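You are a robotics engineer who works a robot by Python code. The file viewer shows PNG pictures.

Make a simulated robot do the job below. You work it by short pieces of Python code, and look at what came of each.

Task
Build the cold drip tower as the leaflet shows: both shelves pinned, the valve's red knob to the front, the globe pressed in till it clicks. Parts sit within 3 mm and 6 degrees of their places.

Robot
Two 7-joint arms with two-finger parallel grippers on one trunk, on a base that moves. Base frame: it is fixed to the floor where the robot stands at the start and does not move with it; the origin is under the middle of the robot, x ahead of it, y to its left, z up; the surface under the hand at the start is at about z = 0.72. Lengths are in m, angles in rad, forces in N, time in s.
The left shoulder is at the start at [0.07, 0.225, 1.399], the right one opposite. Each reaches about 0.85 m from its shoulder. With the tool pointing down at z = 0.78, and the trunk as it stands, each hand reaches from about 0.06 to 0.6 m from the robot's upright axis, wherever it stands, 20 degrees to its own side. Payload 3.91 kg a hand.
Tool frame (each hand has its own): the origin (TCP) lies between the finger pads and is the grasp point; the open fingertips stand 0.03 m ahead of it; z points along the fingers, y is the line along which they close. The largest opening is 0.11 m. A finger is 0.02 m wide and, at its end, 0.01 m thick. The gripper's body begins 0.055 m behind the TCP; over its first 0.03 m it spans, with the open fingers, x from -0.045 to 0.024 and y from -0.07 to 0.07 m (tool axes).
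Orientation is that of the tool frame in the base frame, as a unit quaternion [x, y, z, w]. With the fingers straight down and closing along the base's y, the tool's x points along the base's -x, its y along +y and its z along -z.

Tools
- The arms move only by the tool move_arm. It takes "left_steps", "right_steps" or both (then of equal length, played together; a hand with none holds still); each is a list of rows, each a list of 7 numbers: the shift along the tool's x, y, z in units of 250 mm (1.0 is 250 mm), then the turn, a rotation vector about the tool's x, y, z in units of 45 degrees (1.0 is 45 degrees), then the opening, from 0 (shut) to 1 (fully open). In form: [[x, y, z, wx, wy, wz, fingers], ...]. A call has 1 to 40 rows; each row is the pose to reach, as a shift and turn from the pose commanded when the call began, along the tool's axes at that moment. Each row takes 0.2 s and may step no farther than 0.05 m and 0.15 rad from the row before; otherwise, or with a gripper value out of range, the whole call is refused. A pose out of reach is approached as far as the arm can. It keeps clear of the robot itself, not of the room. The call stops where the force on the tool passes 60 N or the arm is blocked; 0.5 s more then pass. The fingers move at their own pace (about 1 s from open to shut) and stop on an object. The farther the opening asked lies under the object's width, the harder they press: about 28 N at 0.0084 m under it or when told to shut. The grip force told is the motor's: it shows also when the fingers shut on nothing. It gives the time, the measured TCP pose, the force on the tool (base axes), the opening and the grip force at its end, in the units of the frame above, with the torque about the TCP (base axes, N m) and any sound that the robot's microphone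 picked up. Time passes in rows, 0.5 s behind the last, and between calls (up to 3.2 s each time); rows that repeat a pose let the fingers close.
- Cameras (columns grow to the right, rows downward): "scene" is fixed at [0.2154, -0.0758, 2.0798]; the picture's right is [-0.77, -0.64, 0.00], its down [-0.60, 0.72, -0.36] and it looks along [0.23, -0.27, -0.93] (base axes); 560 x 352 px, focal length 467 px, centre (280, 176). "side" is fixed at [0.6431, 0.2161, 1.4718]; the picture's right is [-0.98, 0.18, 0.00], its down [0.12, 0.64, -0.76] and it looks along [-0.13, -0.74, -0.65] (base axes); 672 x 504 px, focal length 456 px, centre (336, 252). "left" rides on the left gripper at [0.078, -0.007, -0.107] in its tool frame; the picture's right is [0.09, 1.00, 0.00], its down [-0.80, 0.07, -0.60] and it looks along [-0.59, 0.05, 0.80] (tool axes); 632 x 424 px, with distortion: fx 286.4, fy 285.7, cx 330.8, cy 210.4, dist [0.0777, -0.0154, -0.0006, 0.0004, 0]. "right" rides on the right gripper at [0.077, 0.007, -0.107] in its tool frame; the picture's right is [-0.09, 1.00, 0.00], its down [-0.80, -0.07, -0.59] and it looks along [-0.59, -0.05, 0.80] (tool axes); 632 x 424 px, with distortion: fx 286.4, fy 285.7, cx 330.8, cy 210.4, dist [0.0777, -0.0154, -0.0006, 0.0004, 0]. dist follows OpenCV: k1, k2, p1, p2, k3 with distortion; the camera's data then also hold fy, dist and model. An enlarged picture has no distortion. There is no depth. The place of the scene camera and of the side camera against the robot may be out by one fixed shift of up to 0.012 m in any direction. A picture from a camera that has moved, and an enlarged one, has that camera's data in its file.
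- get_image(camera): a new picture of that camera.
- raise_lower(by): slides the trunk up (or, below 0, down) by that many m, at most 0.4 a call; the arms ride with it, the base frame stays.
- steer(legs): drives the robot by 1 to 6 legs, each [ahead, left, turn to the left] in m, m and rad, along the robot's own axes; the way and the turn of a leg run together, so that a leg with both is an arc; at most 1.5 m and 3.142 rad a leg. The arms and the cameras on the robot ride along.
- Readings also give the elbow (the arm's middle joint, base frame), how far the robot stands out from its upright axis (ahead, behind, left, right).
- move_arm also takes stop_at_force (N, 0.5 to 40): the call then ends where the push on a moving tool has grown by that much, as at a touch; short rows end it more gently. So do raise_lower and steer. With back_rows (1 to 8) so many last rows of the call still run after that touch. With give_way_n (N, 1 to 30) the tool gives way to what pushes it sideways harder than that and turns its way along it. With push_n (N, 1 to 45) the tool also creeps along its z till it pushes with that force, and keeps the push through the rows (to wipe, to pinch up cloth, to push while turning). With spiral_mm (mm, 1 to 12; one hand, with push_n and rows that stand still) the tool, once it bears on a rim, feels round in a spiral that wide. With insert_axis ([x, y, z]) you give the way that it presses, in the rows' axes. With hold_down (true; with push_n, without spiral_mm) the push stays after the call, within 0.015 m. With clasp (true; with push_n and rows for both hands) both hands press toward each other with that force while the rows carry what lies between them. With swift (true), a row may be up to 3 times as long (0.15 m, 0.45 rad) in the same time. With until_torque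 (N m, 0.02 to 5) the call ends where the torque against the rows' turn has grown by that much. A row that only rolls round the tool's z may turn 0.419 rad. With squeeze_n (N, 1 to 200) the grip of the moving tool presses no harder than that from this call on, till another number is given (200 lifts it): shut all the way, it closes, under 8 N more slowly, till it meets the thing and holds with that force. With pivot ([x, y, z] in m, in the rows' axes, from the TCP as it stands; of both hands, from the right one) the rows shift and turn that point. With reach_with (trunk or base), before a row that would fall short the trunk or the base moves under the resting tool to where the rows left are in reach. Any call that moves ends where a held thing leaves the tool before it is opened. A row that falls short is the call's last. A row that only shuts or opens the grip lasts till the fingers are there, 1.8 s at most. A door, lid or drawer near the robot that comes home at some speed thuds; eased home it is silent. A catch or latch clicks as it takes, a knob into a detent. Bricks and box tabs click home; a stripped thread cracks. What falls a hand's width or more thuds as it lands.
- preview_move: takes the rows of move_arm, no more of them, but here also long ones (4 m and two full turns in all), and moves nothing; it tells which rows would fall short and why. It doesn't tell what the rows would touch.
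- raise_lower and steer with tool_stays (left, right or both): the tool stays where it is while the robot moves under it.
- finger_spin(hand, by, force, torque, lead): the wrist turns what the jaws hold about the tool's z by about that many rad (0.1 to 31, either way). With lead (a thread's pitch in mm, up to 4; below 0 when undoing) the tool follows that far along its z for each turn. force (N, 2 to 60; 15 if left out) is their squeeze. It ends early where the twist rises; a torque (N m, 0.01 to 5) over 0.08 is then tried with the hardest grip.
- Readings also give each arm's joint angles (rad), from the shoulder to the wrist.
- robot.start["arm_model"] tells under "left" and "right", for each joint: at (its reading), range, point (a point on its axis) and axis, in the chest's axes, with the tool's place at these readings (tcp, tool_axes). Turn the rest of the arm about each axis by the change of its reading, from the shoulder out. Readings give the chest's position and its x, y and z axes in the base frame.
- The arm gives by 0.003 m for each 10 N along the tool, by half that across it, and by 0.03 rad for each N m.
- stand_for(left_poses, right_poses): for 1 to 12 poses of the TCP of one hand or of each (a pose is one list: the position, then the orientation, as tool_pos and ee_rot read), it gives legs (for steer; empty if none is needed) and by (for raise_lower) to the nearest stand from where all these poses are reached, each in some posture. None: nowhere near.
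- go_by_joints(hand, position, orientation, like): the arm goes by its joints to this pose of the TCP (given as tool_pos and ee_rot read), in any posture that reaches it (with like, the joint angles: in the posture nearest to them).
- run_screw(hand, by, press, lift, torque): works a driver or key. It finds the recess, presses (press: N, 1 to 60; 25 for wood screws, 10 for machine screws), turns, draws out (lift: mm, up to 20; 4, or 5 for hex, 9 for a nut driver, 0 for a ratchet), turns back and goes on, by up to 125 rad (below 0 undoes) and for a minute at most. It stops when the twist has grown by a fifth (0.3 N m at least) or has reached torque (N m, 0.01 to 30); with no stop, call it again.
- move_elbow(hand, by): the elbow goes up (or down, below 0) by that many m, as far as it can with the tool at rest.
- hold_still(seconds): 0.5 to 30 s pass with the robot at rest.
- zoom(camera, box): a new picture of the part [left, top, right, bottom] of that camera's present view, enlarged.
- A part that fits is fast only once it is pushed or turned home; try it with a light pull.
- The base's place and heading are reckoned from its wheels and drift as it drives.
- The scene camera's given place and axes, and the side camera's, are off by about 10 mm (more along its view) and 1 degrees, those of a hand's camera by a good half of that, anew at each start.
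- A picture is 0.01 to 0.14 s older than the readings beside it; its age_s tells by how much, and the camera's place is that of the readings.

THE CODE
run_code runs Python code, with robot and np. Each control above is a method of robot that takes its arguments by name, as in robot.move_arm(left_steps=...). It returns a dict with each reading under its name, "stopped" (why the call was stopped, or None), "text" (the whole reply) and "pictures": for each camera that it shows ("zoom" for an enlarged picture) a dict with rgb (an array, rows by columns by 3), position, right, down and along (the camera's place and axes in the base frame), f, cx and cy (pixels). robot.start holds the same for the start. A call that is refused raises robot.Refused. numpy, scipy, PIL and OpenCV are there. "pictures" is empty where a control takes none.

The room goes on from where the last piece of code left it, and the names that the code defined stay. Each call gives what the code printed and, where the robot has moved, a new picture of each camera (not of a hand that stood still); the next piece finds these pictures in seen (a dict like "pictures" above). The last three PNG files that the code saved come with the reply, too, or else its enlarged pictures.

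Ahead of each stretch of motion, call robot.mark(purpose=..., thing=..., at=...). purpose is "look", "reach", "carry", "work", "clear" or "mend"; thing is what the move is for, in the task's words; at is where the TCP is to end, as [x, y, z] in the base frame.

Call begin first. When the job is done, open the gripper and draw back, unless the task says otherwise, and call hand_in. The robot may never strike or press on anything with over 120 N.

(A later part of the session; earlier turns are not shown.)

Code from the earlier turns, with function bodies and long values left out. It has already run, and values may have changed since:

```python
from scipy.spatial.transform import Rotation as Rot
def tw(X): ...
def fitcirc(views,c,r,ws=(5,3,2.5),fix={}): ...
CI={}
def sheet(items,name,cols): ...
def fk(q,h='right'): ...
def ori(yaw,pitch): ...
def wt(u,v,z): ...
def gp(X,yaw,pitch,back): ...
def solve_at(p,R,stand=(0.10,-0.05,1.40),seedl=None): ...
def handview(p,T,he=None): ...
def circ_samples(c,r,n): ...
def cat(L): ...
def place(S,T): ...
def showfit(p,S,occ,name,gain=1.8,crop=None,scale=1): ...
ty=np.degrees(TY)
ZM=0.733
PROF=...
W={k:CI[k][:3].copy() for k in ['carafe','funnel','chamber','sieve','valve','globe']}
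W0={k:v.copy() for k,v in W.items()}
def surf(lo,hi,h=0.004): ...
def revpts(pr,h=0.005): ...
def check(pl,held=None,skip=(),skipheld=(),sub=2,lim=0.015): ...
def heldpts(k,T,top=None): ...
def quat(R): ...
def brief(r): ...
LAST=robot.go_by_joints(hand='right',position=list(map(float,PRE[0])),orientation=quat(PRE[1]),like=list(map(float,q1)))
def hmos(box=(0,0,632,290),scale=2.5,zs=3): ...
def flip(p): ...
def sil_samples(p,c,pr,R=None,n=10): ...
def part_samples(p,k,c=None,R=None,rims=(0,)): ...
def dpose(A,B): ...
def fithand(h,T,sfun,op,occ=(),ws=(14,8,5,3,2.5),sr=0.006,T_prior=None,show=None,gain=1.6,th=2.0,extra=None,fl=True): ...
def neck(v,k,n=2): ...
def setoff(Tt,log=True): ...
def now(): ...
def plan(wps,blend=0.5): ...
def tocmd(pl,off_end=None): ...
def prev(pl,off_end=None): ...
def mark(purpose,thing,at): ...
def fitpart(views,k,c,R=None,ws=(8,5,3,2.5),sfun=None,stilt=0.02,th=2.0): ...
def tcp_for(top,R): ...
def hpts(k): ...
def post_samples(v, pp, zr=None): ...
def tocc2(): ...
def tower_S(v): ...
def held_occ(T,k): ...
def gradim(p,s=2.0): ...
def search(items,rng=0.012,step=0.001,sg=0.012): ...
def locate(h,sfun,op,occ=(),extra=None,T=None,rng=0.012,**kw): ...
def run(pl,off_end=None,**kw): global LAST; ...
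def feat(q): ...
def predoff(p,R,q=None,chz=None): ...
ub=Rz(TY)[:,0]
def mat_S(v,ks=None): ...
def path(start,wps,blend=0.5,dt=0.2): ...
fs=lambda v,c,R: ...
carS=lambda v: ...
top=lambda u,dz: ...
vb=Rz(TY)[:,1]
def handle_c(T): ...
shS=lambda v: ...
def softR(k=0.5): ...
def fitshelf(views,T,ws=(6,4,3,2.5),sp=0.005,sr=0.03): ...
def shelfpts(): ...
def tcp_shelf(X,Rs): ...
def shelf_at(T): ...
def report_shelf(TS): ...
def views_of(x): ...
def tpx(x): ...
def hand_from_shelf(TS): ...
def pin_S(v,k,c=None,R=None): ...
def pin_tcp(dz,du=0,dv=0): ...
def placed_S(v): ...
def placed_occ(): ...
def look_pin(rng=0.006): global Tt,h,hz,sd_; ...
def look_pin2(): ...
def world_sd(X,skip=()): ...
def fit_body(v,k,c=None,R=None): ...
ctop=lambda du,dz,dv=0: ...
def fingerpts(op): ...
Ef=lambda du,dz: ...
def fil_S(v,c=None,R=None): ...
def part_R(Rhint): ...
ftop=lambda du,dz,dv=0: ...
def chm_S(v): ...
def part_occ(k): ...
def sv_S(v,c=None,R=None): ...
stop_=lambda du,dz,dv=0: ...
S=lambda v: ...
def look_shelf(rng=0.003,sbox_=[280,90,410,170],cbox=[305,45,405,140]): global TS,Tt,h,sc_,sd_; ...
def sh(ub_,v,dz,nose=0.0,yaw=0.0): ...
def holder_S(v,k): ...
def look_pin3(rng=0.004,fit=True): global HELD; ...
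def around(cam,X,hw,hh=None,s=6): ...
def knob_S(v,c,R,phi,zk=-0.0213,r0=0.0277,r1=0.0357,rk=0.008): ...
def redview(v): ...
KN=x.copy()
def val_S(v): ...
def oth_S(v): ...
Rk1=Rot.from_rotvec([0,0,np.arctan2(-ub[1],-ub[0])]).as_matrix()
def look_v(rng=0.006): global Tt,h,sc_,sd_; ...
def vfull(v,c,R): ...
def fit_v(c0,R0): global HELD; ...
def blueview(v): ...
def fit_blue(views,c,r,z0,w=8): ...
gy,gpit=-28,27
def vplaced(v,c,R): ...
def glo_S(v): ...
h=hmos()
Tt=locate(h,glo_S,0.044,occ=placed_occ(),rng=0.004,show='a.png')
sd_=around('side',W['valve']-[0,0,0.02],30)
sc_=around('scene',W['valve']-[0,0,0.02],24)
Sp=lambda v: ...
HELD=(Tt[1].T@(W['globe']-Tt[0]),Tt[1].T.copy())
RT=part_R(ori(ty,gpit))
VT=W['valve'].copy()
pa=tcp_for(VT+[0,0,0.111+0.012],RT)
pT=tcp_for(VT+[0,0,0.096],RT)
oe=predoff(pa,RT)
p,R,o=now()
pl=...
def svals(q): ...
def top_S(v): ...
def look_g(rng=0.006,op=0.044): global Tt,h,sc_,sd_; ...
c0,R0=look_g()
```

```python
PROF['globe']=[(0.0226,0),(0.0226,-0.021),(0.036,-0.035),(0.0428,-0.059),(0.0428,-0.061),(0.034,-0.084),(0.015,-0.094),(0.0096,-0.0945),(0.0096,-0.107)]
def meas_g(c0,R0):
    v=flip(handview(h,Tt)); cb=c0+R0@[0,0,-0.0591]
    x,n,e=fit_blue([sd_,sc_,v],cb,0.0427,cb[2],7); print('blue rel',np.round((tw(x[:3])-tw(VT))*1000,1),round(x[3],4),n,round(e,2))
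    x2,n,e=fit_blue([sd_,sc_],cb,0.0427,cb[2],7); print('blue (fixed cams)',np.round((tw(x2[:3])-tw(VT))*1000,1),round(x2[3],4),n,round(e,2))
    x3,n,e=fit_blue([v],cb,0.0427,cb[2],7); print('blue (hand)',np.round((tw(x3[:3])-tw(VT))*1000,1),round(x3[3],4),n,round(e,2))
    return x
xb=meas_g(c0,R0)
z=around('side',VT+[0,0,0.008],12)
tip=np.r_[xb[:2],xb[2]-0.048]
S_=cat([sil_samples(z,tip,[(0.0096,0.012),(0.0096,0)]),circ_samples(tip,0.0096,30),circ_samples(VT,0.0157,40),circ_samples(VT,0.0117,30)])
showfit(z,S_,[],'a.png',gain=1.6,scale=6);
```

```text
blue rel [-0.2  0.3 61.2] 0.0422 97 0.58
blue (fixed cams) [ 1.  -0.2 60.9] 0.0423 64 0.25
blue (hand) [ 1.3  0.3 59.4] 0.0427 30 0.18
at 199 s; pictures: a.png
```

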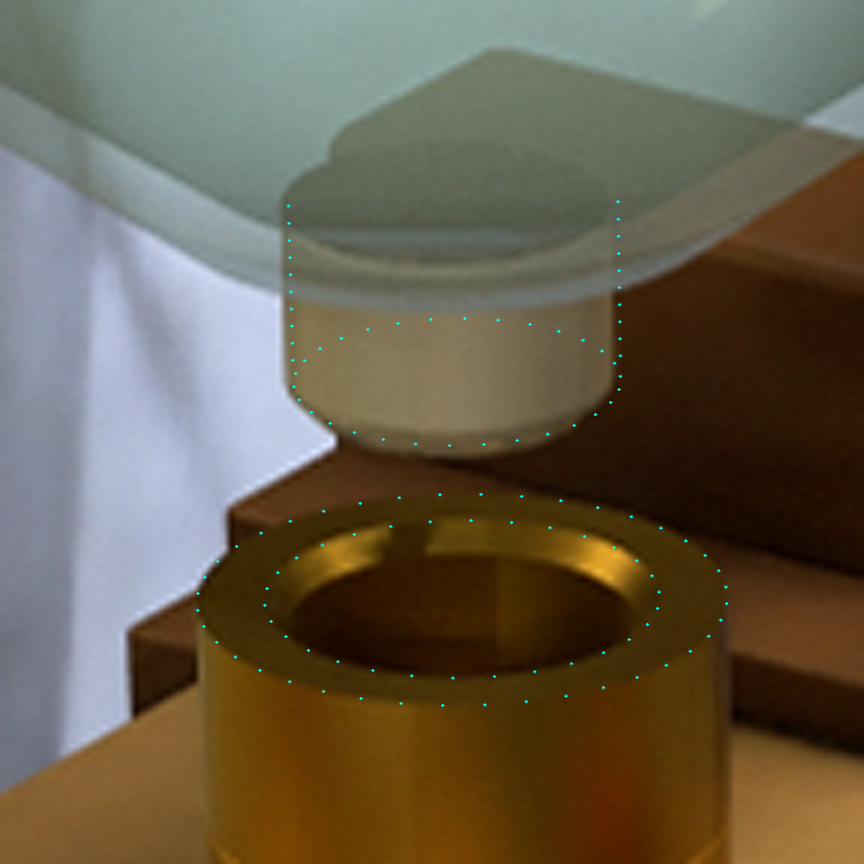

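```python
setoff(Tt)
p,R,o=now()
p1=p-0.0006*ub-[0,0,0.004]
pl=[(p1,R,0.0)]+[(p1-[0,0,d],R,0.0) for d in np.linspace(0.004,0.025,7)]
r=run(pl,stop_at_force=5)
print(r['text'][-400:])
c0,R0=look_g(0.004); xb=meas_g(c0,R0)
z=around('side',VT+[0,0,0.0],16); showfit(z,circ_samples(VT,0.0157,40),[],'c.png',gain=1.6,scale=4.5);
```

```text
t 201.1 stopped: stopped in row 8 (right hand): the force on the tool changed by as much as was asked; the commanded pose now lies on the row's line, as far along as the tool got | pos [0.4841, -0.7153, 1.1857] F [0.2, 0.0, -2.0] Tq [0.0, 0.03, 0.0] open 0.0452 grip 27.9 q [1.344, 1.826, -1.311, 1.627, -1.215, -0.204, 2.14] chest z 1.396
   >> right joints allow a turn about the tool's z of: [0.873, -5.236]
   >> heard: snap
   >> stopped in row 8 (right hand): the force on the tool changed by as much as was asked; the commanded pose now lies on the row's line, as far along as the tool got
   read - last row [ 1.6 -2.5  3.9] [-0.03 -0.16 -0.29]
: [-0.892, 0.048]
robot x, y, heading: [0.0993, -0.0513, 0.003]
stands out: [0.42, 0.265, 0.402, 0.706]
chest position: [0.1032, -0.052, 1.396]
chest axes: [[1.0, 0.0032, -0.0012], [-0.0032, 1.0, 0.002], [0.0012, -0.002, 1.0]]
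heard: snap
stopped in row 8 (right hand): the force on the tool changed by as much as was asked; the commanded pose now lies on the row's line, as far along as the tool got
fit: n 112 inl 112 med 0.24 | true-cmd [-0.4  1.2 -1.1] [ 0.01 -0.02 -0.28]
globe top rel valve top [ 0.7 -1.  95.7] tip [  0.7  -1.  -11.3] tilt [-0.02 -0.01]
blue rel [-1.2 -1.1 37.6] 0.0417 108 0.83
blue (fixed cams) [ 0.4 -1.6 37.4] 0.0423 69 0.27
blue (hand) [ 0.7 -0.9 35.9] 0.0426 33 0.22
at 201 s; pictures: scene, right, side, a.png, c.png
```

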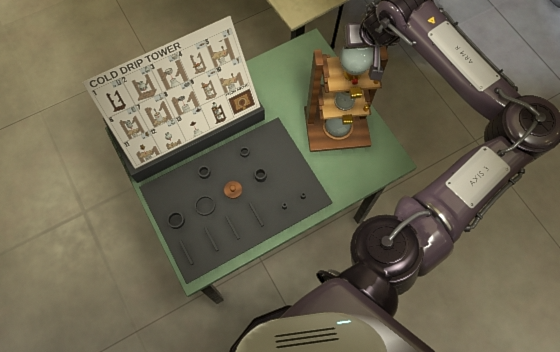

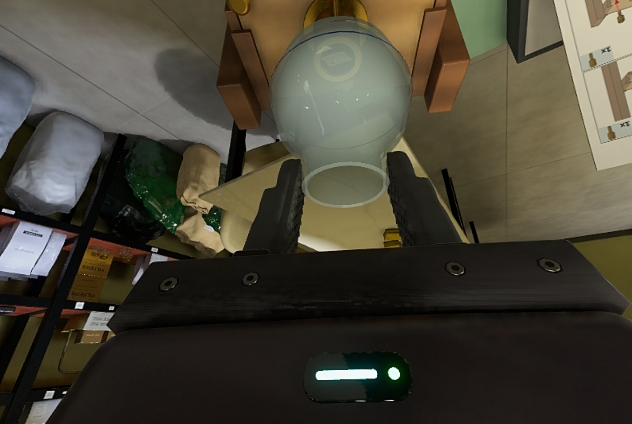

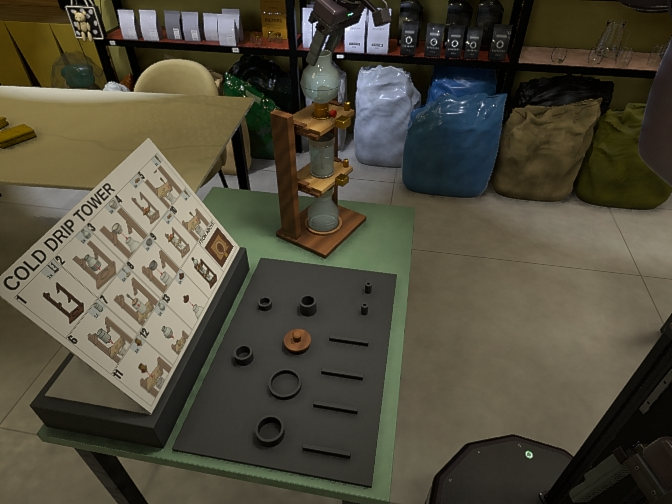

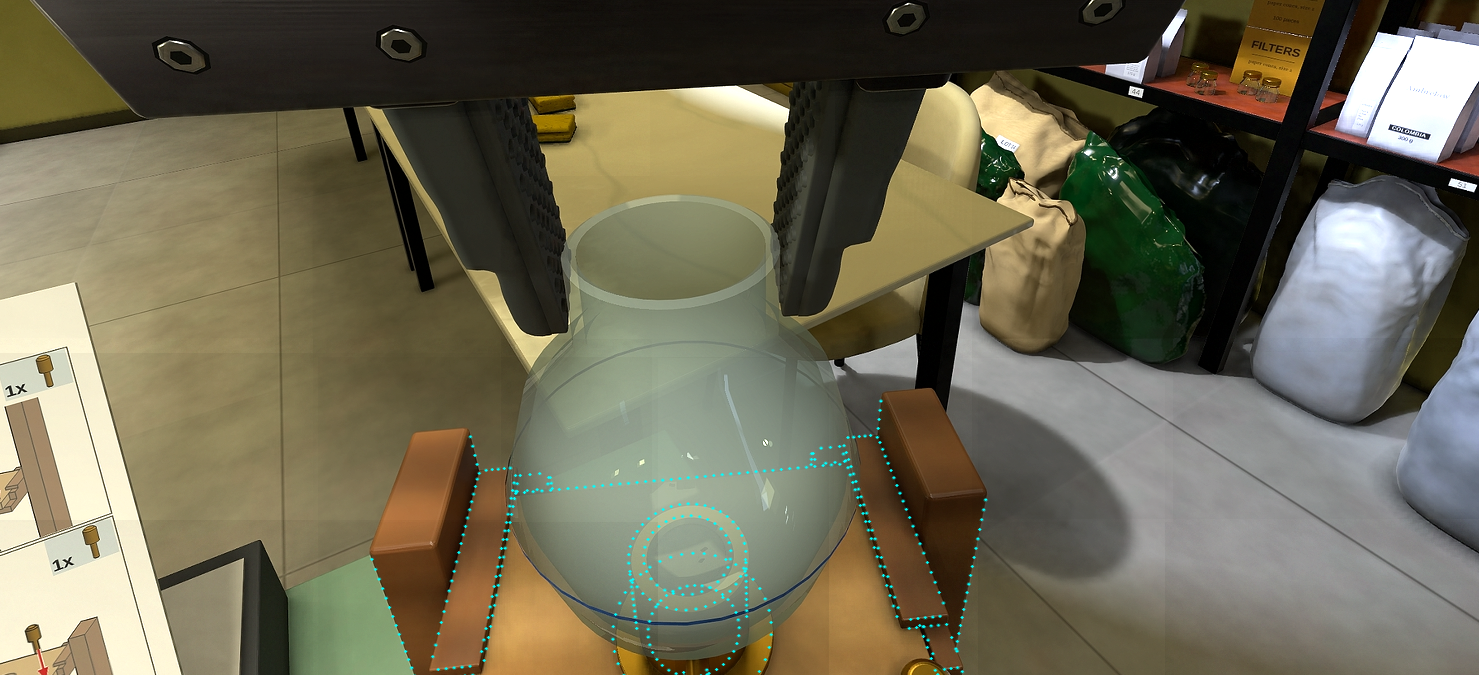

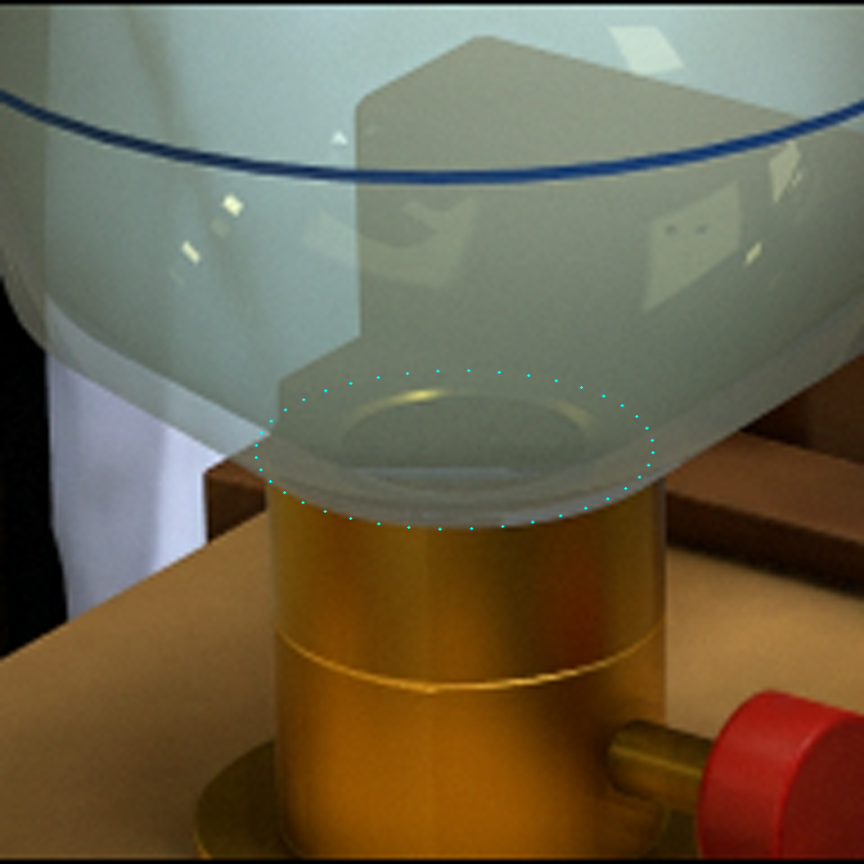

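```python
def valve_now(name=None):
    z=around('side',VT-[0,0,0.018],22); zc=around('scene',VT-[0,0,0.03],20)
    def S_(v,c,R):
        X,T=place(circ_samples([0,0,-0.0308],0.0227,60),(c,R)); L=circ_samples([0,0,0],1,60)[0]; d=(v['position']-VT)[:2]; ok=L[:,:2]@d/np.linalg.norm(d)>0.0
        k=knob_S(v,VT,Rk1,0,*KN[1:]); out=[(X[ok],T[ok]),((k[0]-VT)@R.T+c,k[1]@R.T)]
        if v['cam']=='side': out.append(sil_samples(v,c,[(0.0157,-0.004),(0.0157,-0.024)],R))
        return cat(out)
    c,R=fitpart([(z,[]),(zc,[])],'valve',VT,np.eye(3),sfun=S_,ws=(12,8,5,3,2.5),stilt=0.005)
    print('valve rel. its seat',np.round((tw(c)-tw(VT))*1000,1))
    return showfit(z,S_(z,c,R),[],name,gain=1.6,scale=3.2),c
im0,cv0=valve_now()
setoff(Tt,log=False)
p,R,o=now(); pseat=p.copy()
mark('work','globe',p+[0,0,0.004])
r=run([(p+[0,0,0.002],R,0.0),(p+[0,0,0.004],R,0.0),(p+[0,0,0.004],R,0.0)],stop_at_force=6)
im1,cv1=valve_now()
c0,R0=look_g(0.004); xb=meas_g(c0,R0)
sheet([im0,im1],'c.png',2)
```

```text
part valve n 232 inl 208 shift mm [-1.  -0.7  0.5] tilt deg [ 0.02 -0.87]
valve rel. its seat [-0.2 -1.2  0.5]
t 201.8 stopped: None | pos [0.4836, -0.7153, 1.1892] F [-0.6, 0.2, -2.1] Tq [-0.01, -0.03, 0.01] open 0.0452 grip 27.4 q [1.346, 1.827, -1.3, 1.627, -1.227, -0.204, 2.14] chest z 1.3961
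   >> right joints allow a turn about the tool's z of: [0.873, -5.236]
   read - last row [ 1.1 -2.5 -0.5] [-0.03 -0.16 -0.29]
part valve n 212 inl 179 shift mm [1.7 2.1 3.5] tilt deg [-6.11  6.77]
valve rel. its seat [-0.2  2.7  3.5]
fit: n 105 inl 101 med 0.23 | true-cmd [-0.5  1.6 -1.3] [ 0.02 -0.04 -0.29]
globe top rel valve top [ 0.4 -0.9 99.5] tip [ 0.4 -0.8 -7.5] tilt [-0.04 -0.02]
blue rel [-1.6 -0.9 41.5] 0.0417 109 0.81
blue (fixed cams) [ 0.5 -2.  41.2] 0.0431 65 0.31
blue (hand) [ 0.4 -0.8 39.4] 0.0424 35 0.37
at 202 s; pictures: scene, right, side, a.png, c.png
```

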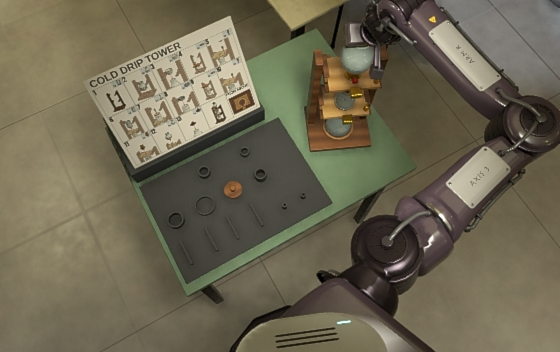

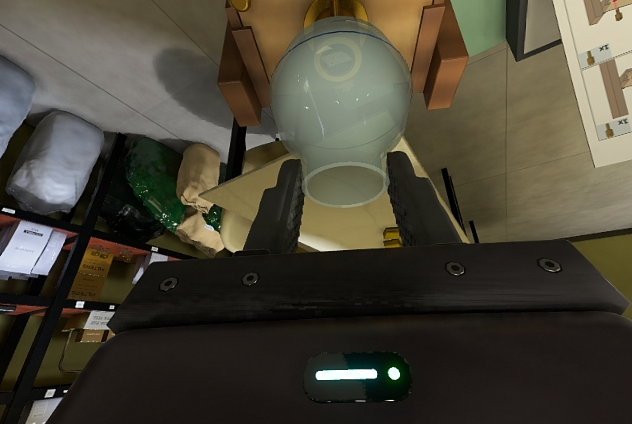

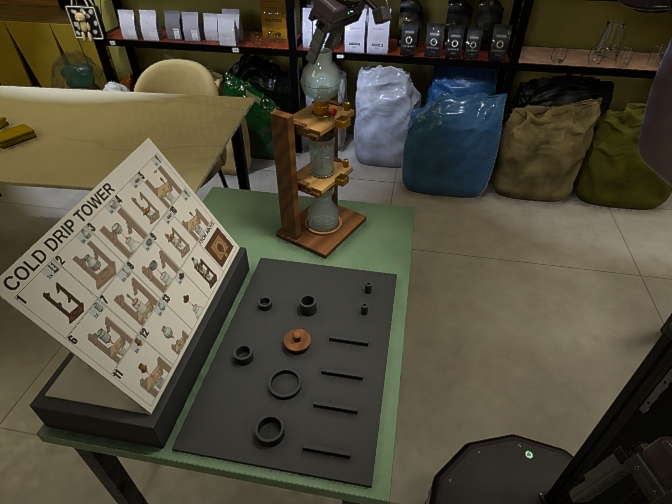

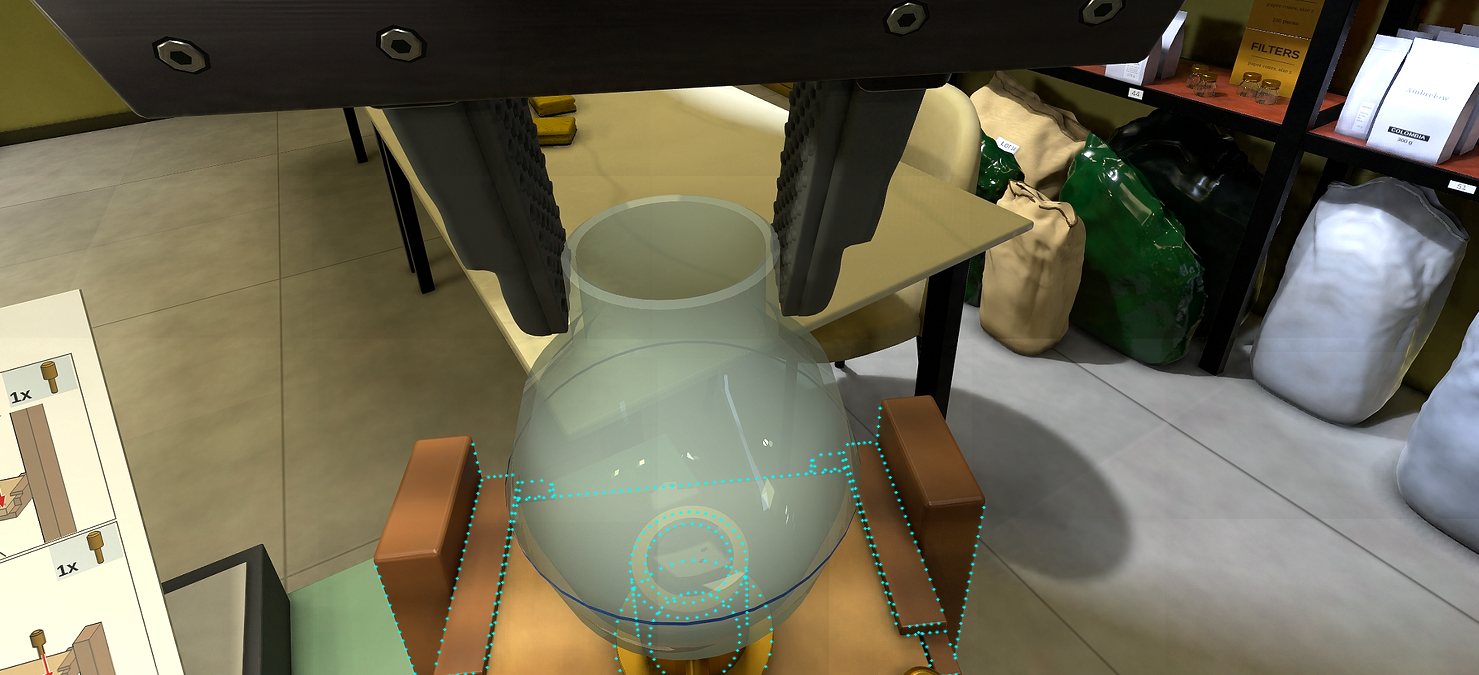

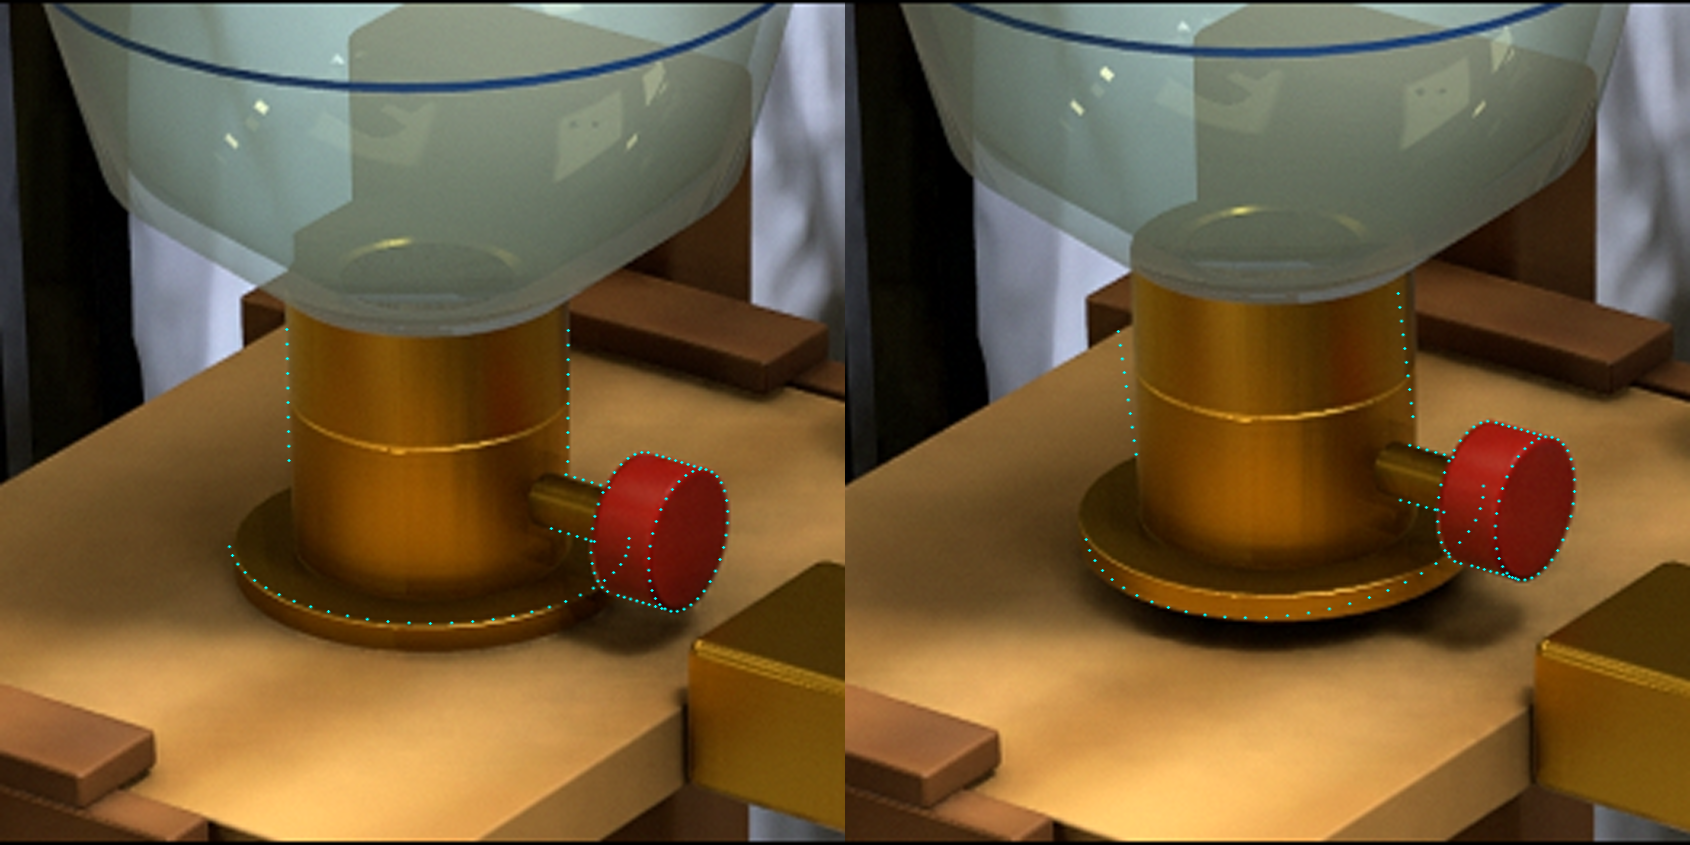

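```python
p,R,o=now()
mark('work','globe',pseat-[0,0,0.0005])
q=p+0.0005*vb
r=run([(q-[0,0,d],R,0.0) for d in (0.002,0.004,0.0055,0.007)],stop_at_force=4)
im1,cv1=valve_now()
c0,R0=look_g(0.004); xb=meas_g(c0,R0)
sl=around('side',W['lid']-[0,0,0.015],26); cl=around('scene',W['lid']-[0,0,0.015],18)
Sp=lambda v:part_samples(v,'lid',rims=(0,2))
sheet([im1,showfit(sl,Sp(sl),[],None,gain=1.5,scale=2.6)],'c.png',2)
```

```text
t 203.3 stopped: stopped in row 4 (right hand): the force on the tool changed by as much as was asked; the commanded pose now lies on the row's line, as far along as the tool got | pos [0.485, -0.7139, 1.1856] F [0.3, -0.3, 0.5] Tq [-0.1, 0.0, 0.02] open 0.0452 grip 28.2 q [1.339, 1.826, -1.309, 1.632, -1.211, -0.209, 2.145] chest z 1.396
   >> right joints allow a turn about the tool's z of: [0.873, -5.236]
   >> stopped in row 4 (right hand): the force on the tool changed by as much as was asked; the commanded pose now lies on the row's line, as far along as the tool got
   read - last row [ 2.1 -1.5  2.9] [-0.2   0.02 -0.34]
part valve n 214 inl 171 shift mm [ 1.4  0.3 -1.7] tilt deg [-0.05  4.71]
valve rel. its seat [ 0.8  1.2 -1.7]
fit: n 108 inl 106 med 0.23 | true-cmd [-0.1  1.8 -1.1] [-0.1   0.02 -0.3 ]
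globe top rel valve top [ 0.5  0.  95.7] tip [  0.6  -0.1 -11.3] tilt [0.02 0.1 ]
blue rel [-1.3 -0.  37.3] 0.0416 105 0.58
blue (fixed cams) [ 0.2 -1.  37.2] 0.0427 61 0.27
blue (hand) [ 0.5  0.  35.2] 0.0422 34 0.39
at 203 s; pictures: scene, right, side, a.png, c.png
```

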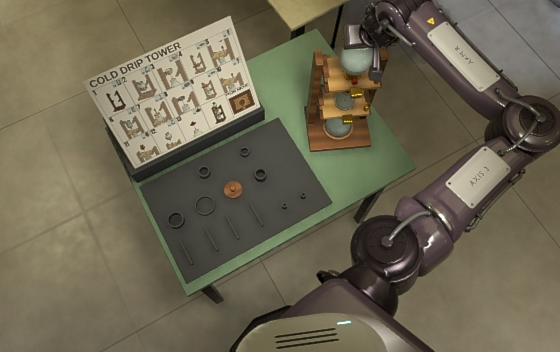

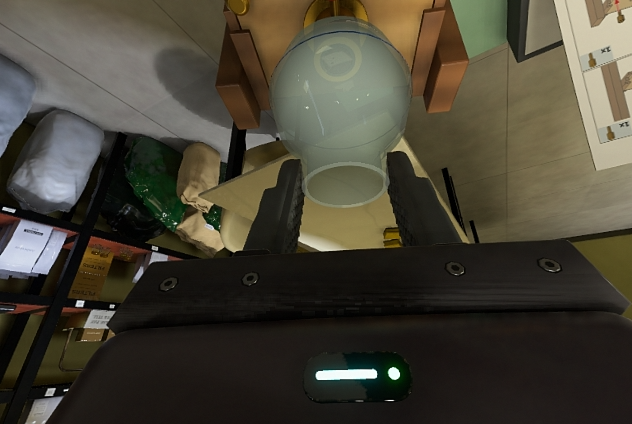

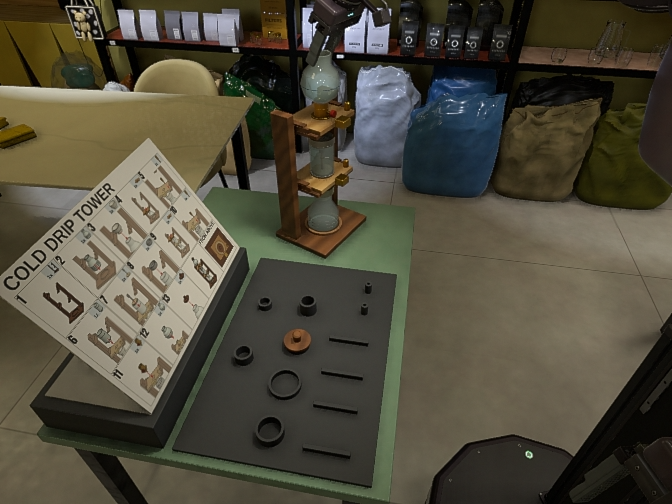

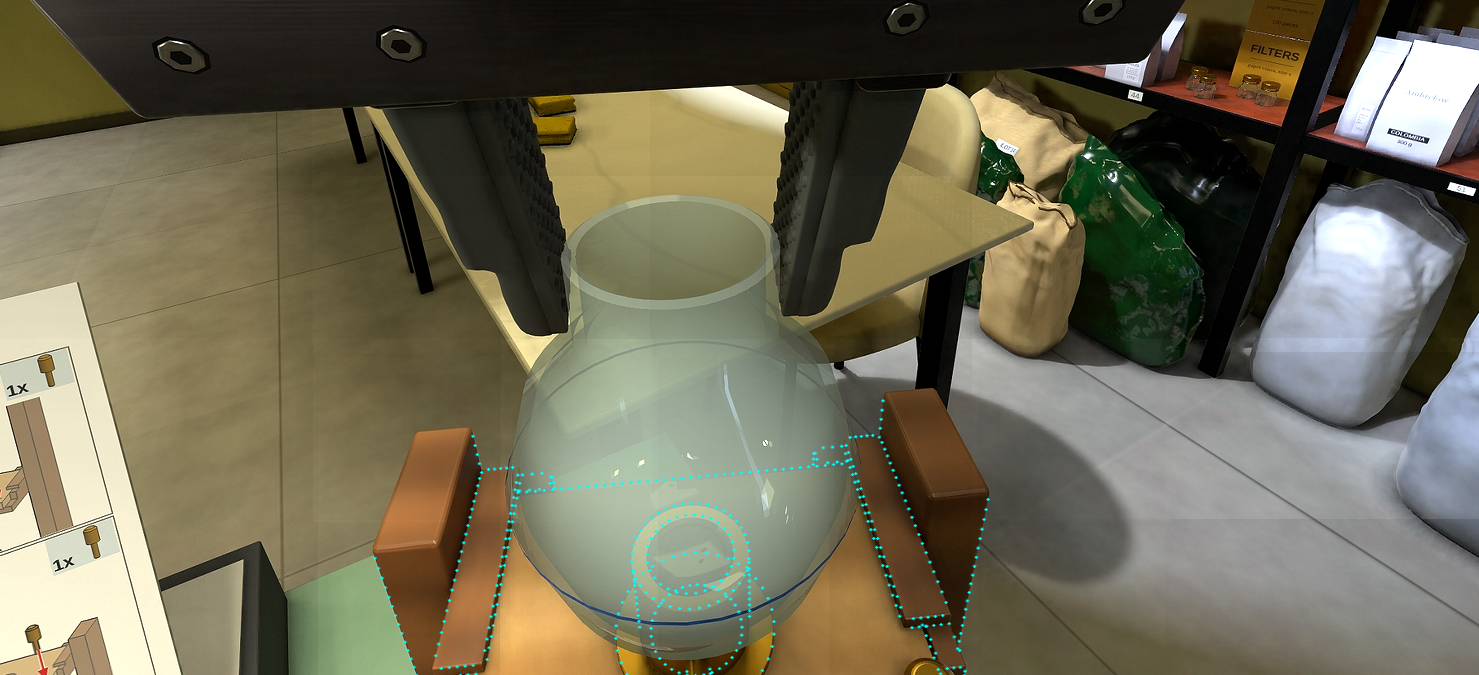

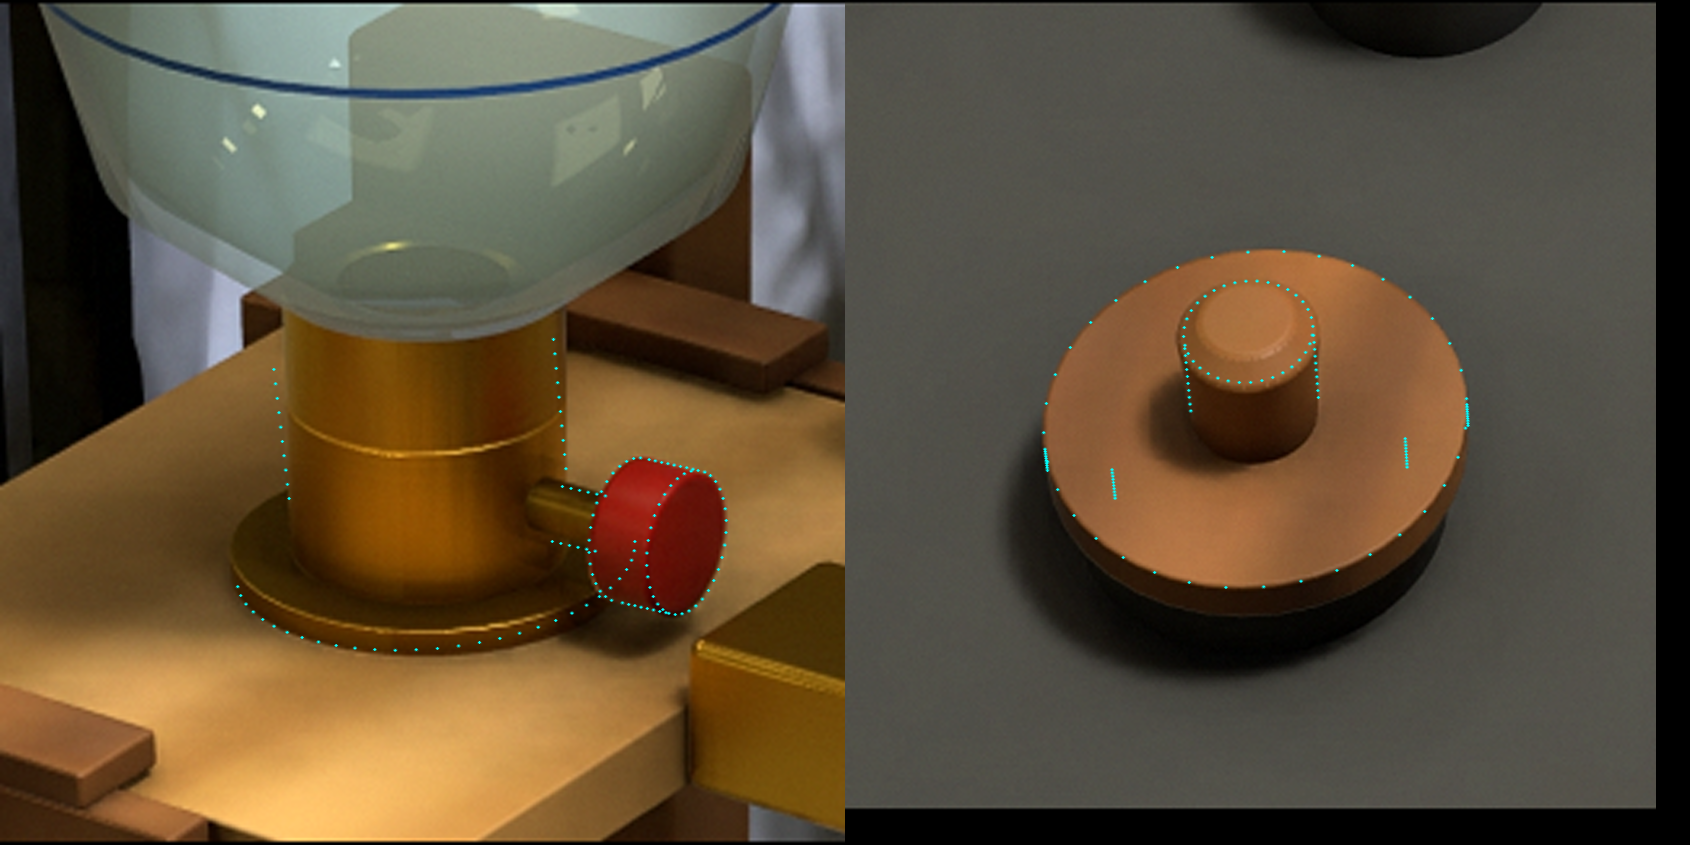

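```python
setoff(Tt,log=False)
W['globe']=c0+[0,0,0.0004]
PROF['lid']=[(0.0085,0),(0.0085,-0.016),(0.0265,-0.0163),(0.0265,-0.022),(0.019,-0.0223),(0.019,-0.032)]
p,R,o=now(); pc=p-0.04*R[:,2]
plc=[(p,R,0.060)]*3+path((p,R,0.060),[(pc,None,None,0.12)])
check(plc); prev(plc)
mark('clear','globe',pc)
r=run(plc)
h=hmos()
Tt=locate(h,top_S,0.060,occ=placed_occ()+[([-0.04,-0.04,-0.09],[0.04,0.04,0],(W['globe'],np.eye(3)))],rng=0.004,show='a.png')
sd_=around('side',W['globe']-[0,0,0.06],36,50); sc_=around('scene',W['globe']-[0,0,0.05],34); v=flip(handview(h,Tt))
for vs in ([sd_,v],[sd_,sc_],[sd_,sc_,v]):
    x,e=fitcirc(vs,W['globe'],0.0226,ws=(6,4,3)); print('neck',np.round((tw(x[:3])-tw(VT))*1000,1),x[3],e)
Sp=lambda v:cat([part_samples(v,'globe',rims=(0,3)),circ_samples(W['globe'],0.0199,30)])
sheet([showfit(sd_,Sp(sd_),[],None,gain=1.5,scale=1.5),showfit(sc_,Sp(sc_),[],None,gain=1.3,scale=2.2)],'b.png',2)
```

```text
8 rows; finger-globe 7.3@2.5
every row is in reach
t 205.7 stopped: None | pos [0.4724, -0.7022, 1.2211] F [-0.2, -0.6, -0.8] Tq [-0.02, -0.01, -0.03] open 0.0598 grip 0.2 q [1.367, 1.862, -1.216, 1.696, -1.335, -0.202, 2.178] chest z 1.3961
   >> right joints allow a turn about the tool's z of: [0.873, -5.236]
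   read - last row [ 2.2 -2.7 -0.2] [-0.2   0.02 -0.34]
fit: n 110 inl 109 med 0.25 | true-cmd [ 0.4  1.9 -2. ] [-0.16  0.02 -0.3 ]
neck [-1.2  0.2 96.6] 0.022501654787284733 0.2639842957807921
neck [ 0.2 -0.8 96.4] 0.02267763664178989 0.4377042828821014
neck [-1.1  0.2 96.6] 0.022509496339536365 0.46640303791449117
at 206 s; pictures: scene, right, side, a.png, b.png
```

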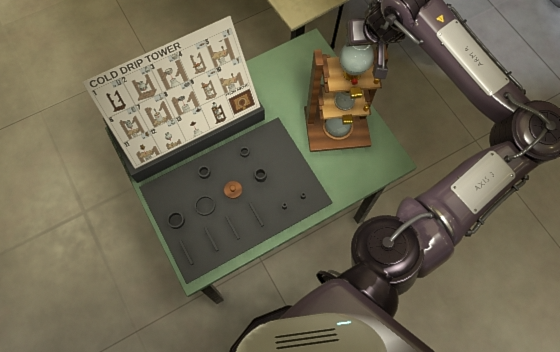

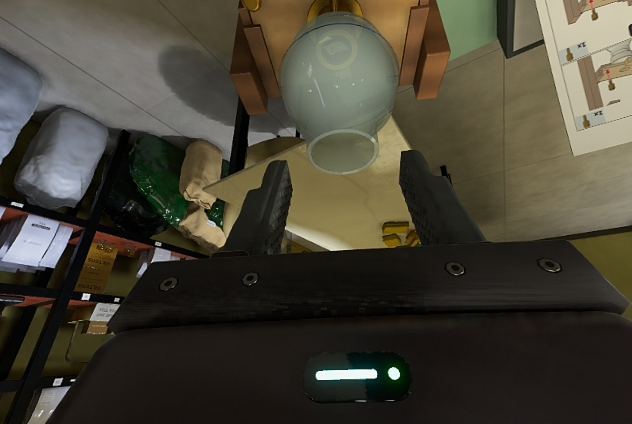

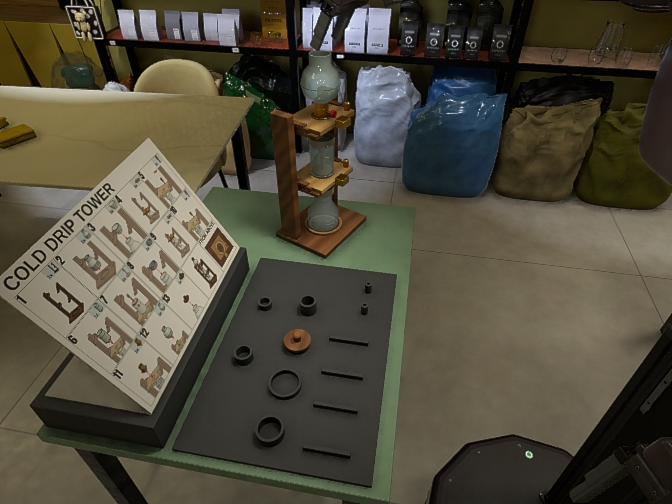

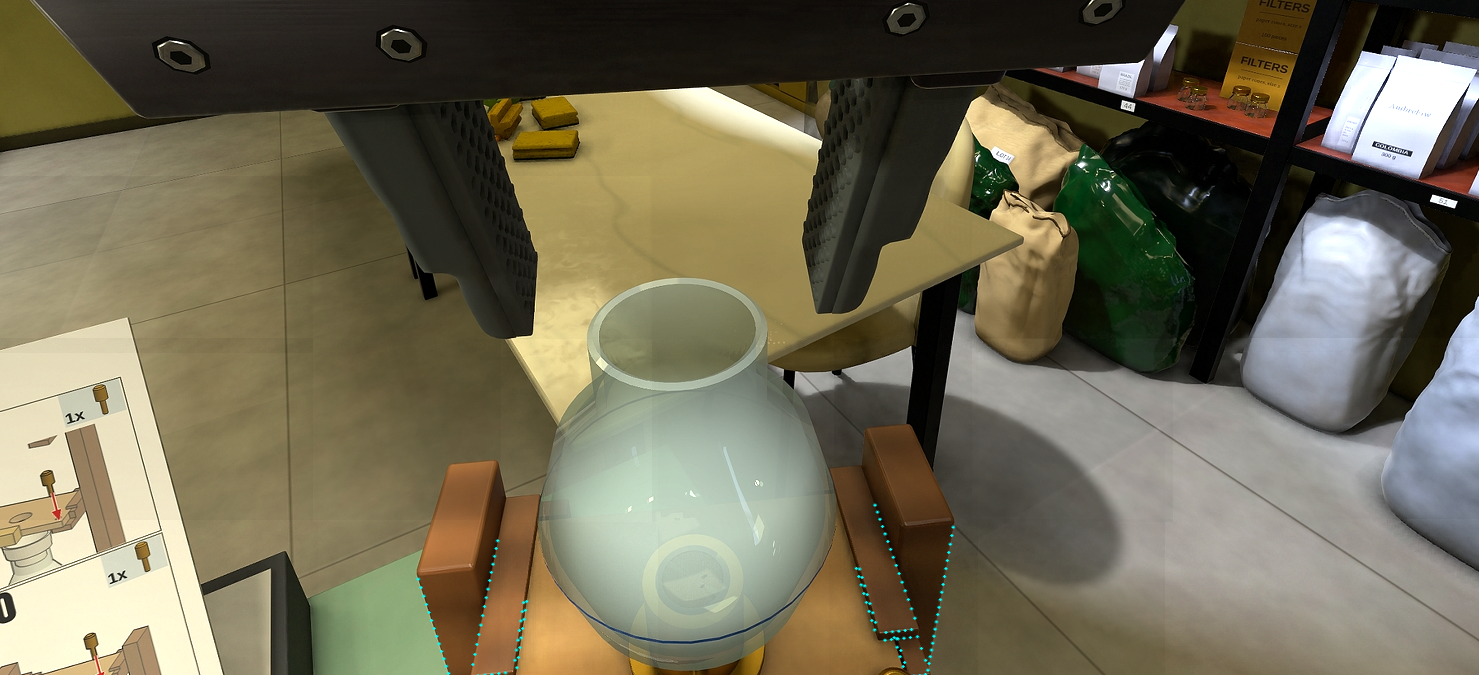

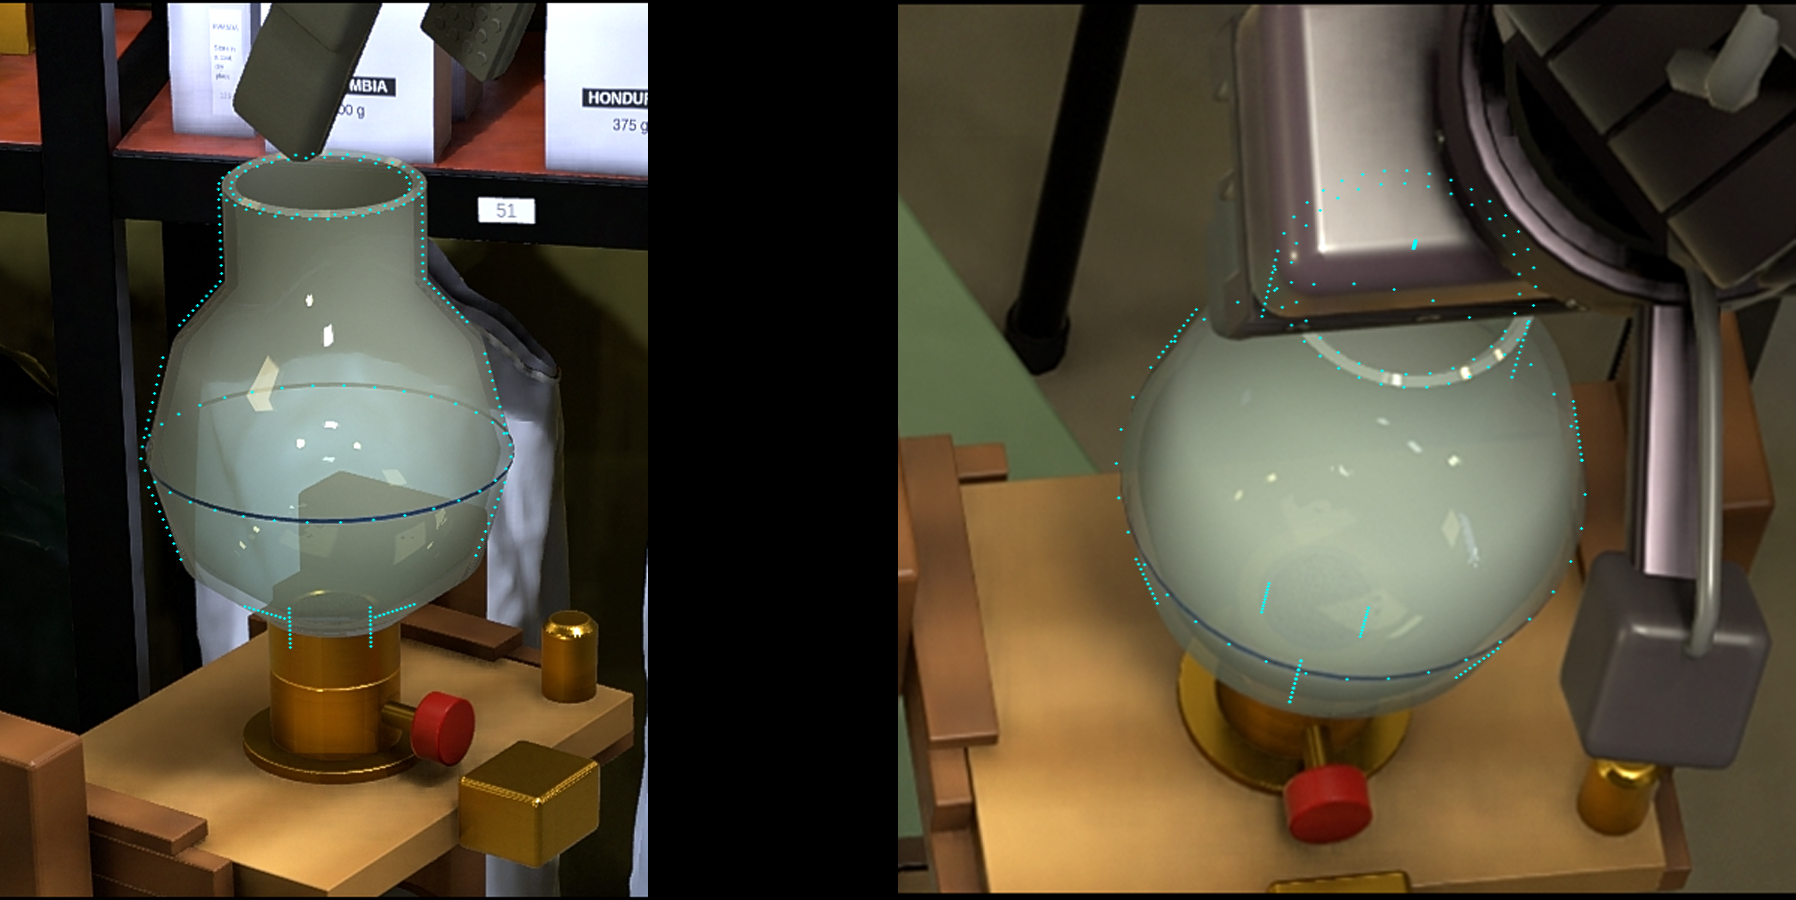

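```python
setoff(Tt)
W['globe']=wt(*(tw(VT)+np.array([-0.0003,-0.0003,0.0965])))
ly,lp=-20,34
pg,Rg=gp(W['lid']-[0,0,0.005],ly,lp,0.0255)
ppre=pg-0.030*Rg[:,2]
oe=predoff(ppre,Rg)
p,R,o=now()
pl=plan([(p+np.array([-0.005,0.11,0.0]),ori(-39,30),None,0.20),(ppre-0.06*Rg[:,2],Rg,0.034,0.23),(ppre,Rg,0.034,0.12)])
check(pl,lim=0.05); prev(pl,oe)
check(path((ppre,Rg,0.034),[(pg,None,None,0.08)]),lim=0.04)
print(solve_at(*gp(W['globe']+[0,0,0.04],ty,lp,0.0255),seedl=[LAST['right_joint angles']]))
```

```text
predicted offset [-2.1 -3.1  5.8] +- [0.5 0.5 0.5] q [ 0.74  0.82 -1.72  1.41 -0.12 -0.76  2.03]
18 rows; finger-lid 21.1@17 | finger-globe 21.8@0 | finger-holder_lid 32.5@17 | finger-supA 39.2@17 | finger-table 45.2@17
every row is in reach
5 rows; finger-lid 1.8@4 | finger-holder_lid 7.4@4 | finger-table 20.4@4 | finger-supA 36.5@3.5 | finger-ringA 38.2@4
[(0.0, 0.38, array([ 1.04,  1.94, -1.05,  1.76, -1.09, -0.18,  2.23]), array([ 0.09, -0.56,  1.46]))]
at 206 s; pictures: scene, side
```

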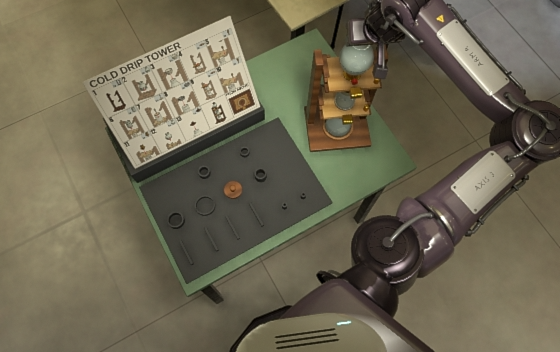

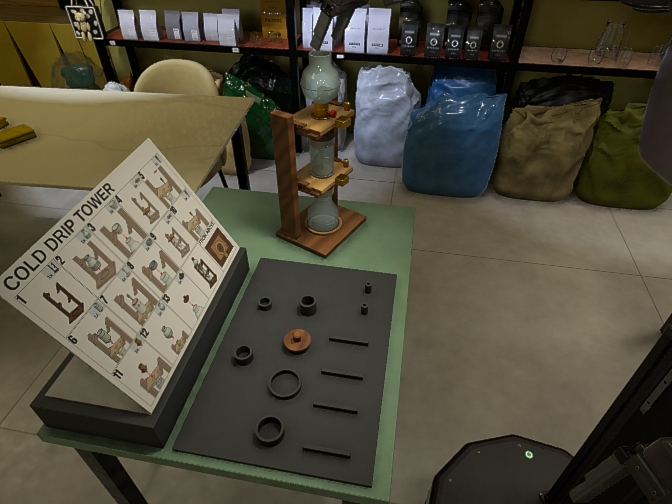

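```python
mark('reach','lid',pg)
r=run(pl,oe)
h=hmos()
def lid_S(v): return cat([circ_samples(CI['lid'][:3],0.0265,70),sil_samples(v,W['lid'],[(0.0085,-0.003),(0.0085,-0.016)]),circ_samples(CI['ringA'][:3],CI['ringA'][3],50),circ_samples(np.r_[W0['valve'][:2],0.7637],0.0178,30),circ_samples(np.r_[W0['globe'][:2],0.7497],0.0145,30)])
Tt=locate(h,lid_S,0.034,rng=0.007,show='a.png')
sd_=around('side',W['globe']-[0,0,0.06],36,50); sc_=around('scene',W['globe']-[0,0,0.05],34)
for r_ in (0.0226,0.0199):
    x,e=fitcirc([sd_,sc_],W['globe'],r_,ws=(4,3,2.5)); print('neck',np.round((tw(x[:3])-tw(VT))*1000,1),x[3],e)
print(fit_blue([sd_,sc_],W['globe'],0.0427,W['globe'][2]-0.0591,6),W['globe'])
sheet([showfit(sd_,Sp(sd_),[],None,gain=1.5,scale=1.5),showfit(sc_,Sp(sc_),[],None,gain=1.3,scale=2.2)],'b.png',2)
```

```text
t 209.7 stopped: None | pos [0.5782, -0.3368, 0.8056] F [-0.7, -0.3, -0.4] Tq [0.02, 0.01, 0.0] open 0.034 grip 0.0 q [0.773, 0.812, -1.772, 1.403, -0.127, -0.763, 2.079] chest z 1.3962
   >> right joints allow a turn about the tool's z of: [2.967, -5.76]
   read - last row [ 1.7 -0.9  2.7] [ 0.07  0.36 -0.1 ]
fit: n 175 inl 161 med 0.27 | true-cmd [-1.1 -1.8  6.5] [ 0.06  0.09 -0.17]
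neck [ 0.  -0.4 96.6] 0.022598697791725113 0.30687028516529774
neck [-0.4 -0.1 96.8] 0.019750399548423857 0.5007385120965875
(array([ 0.4888, -0.7166,  1.1118,  0.0415]), 71, np.float64(0.2676523694297834)) [ 0.4888 -0.7171  1.1712]
at 210 s; pictures: scene, right, side, a.png, b.png
```

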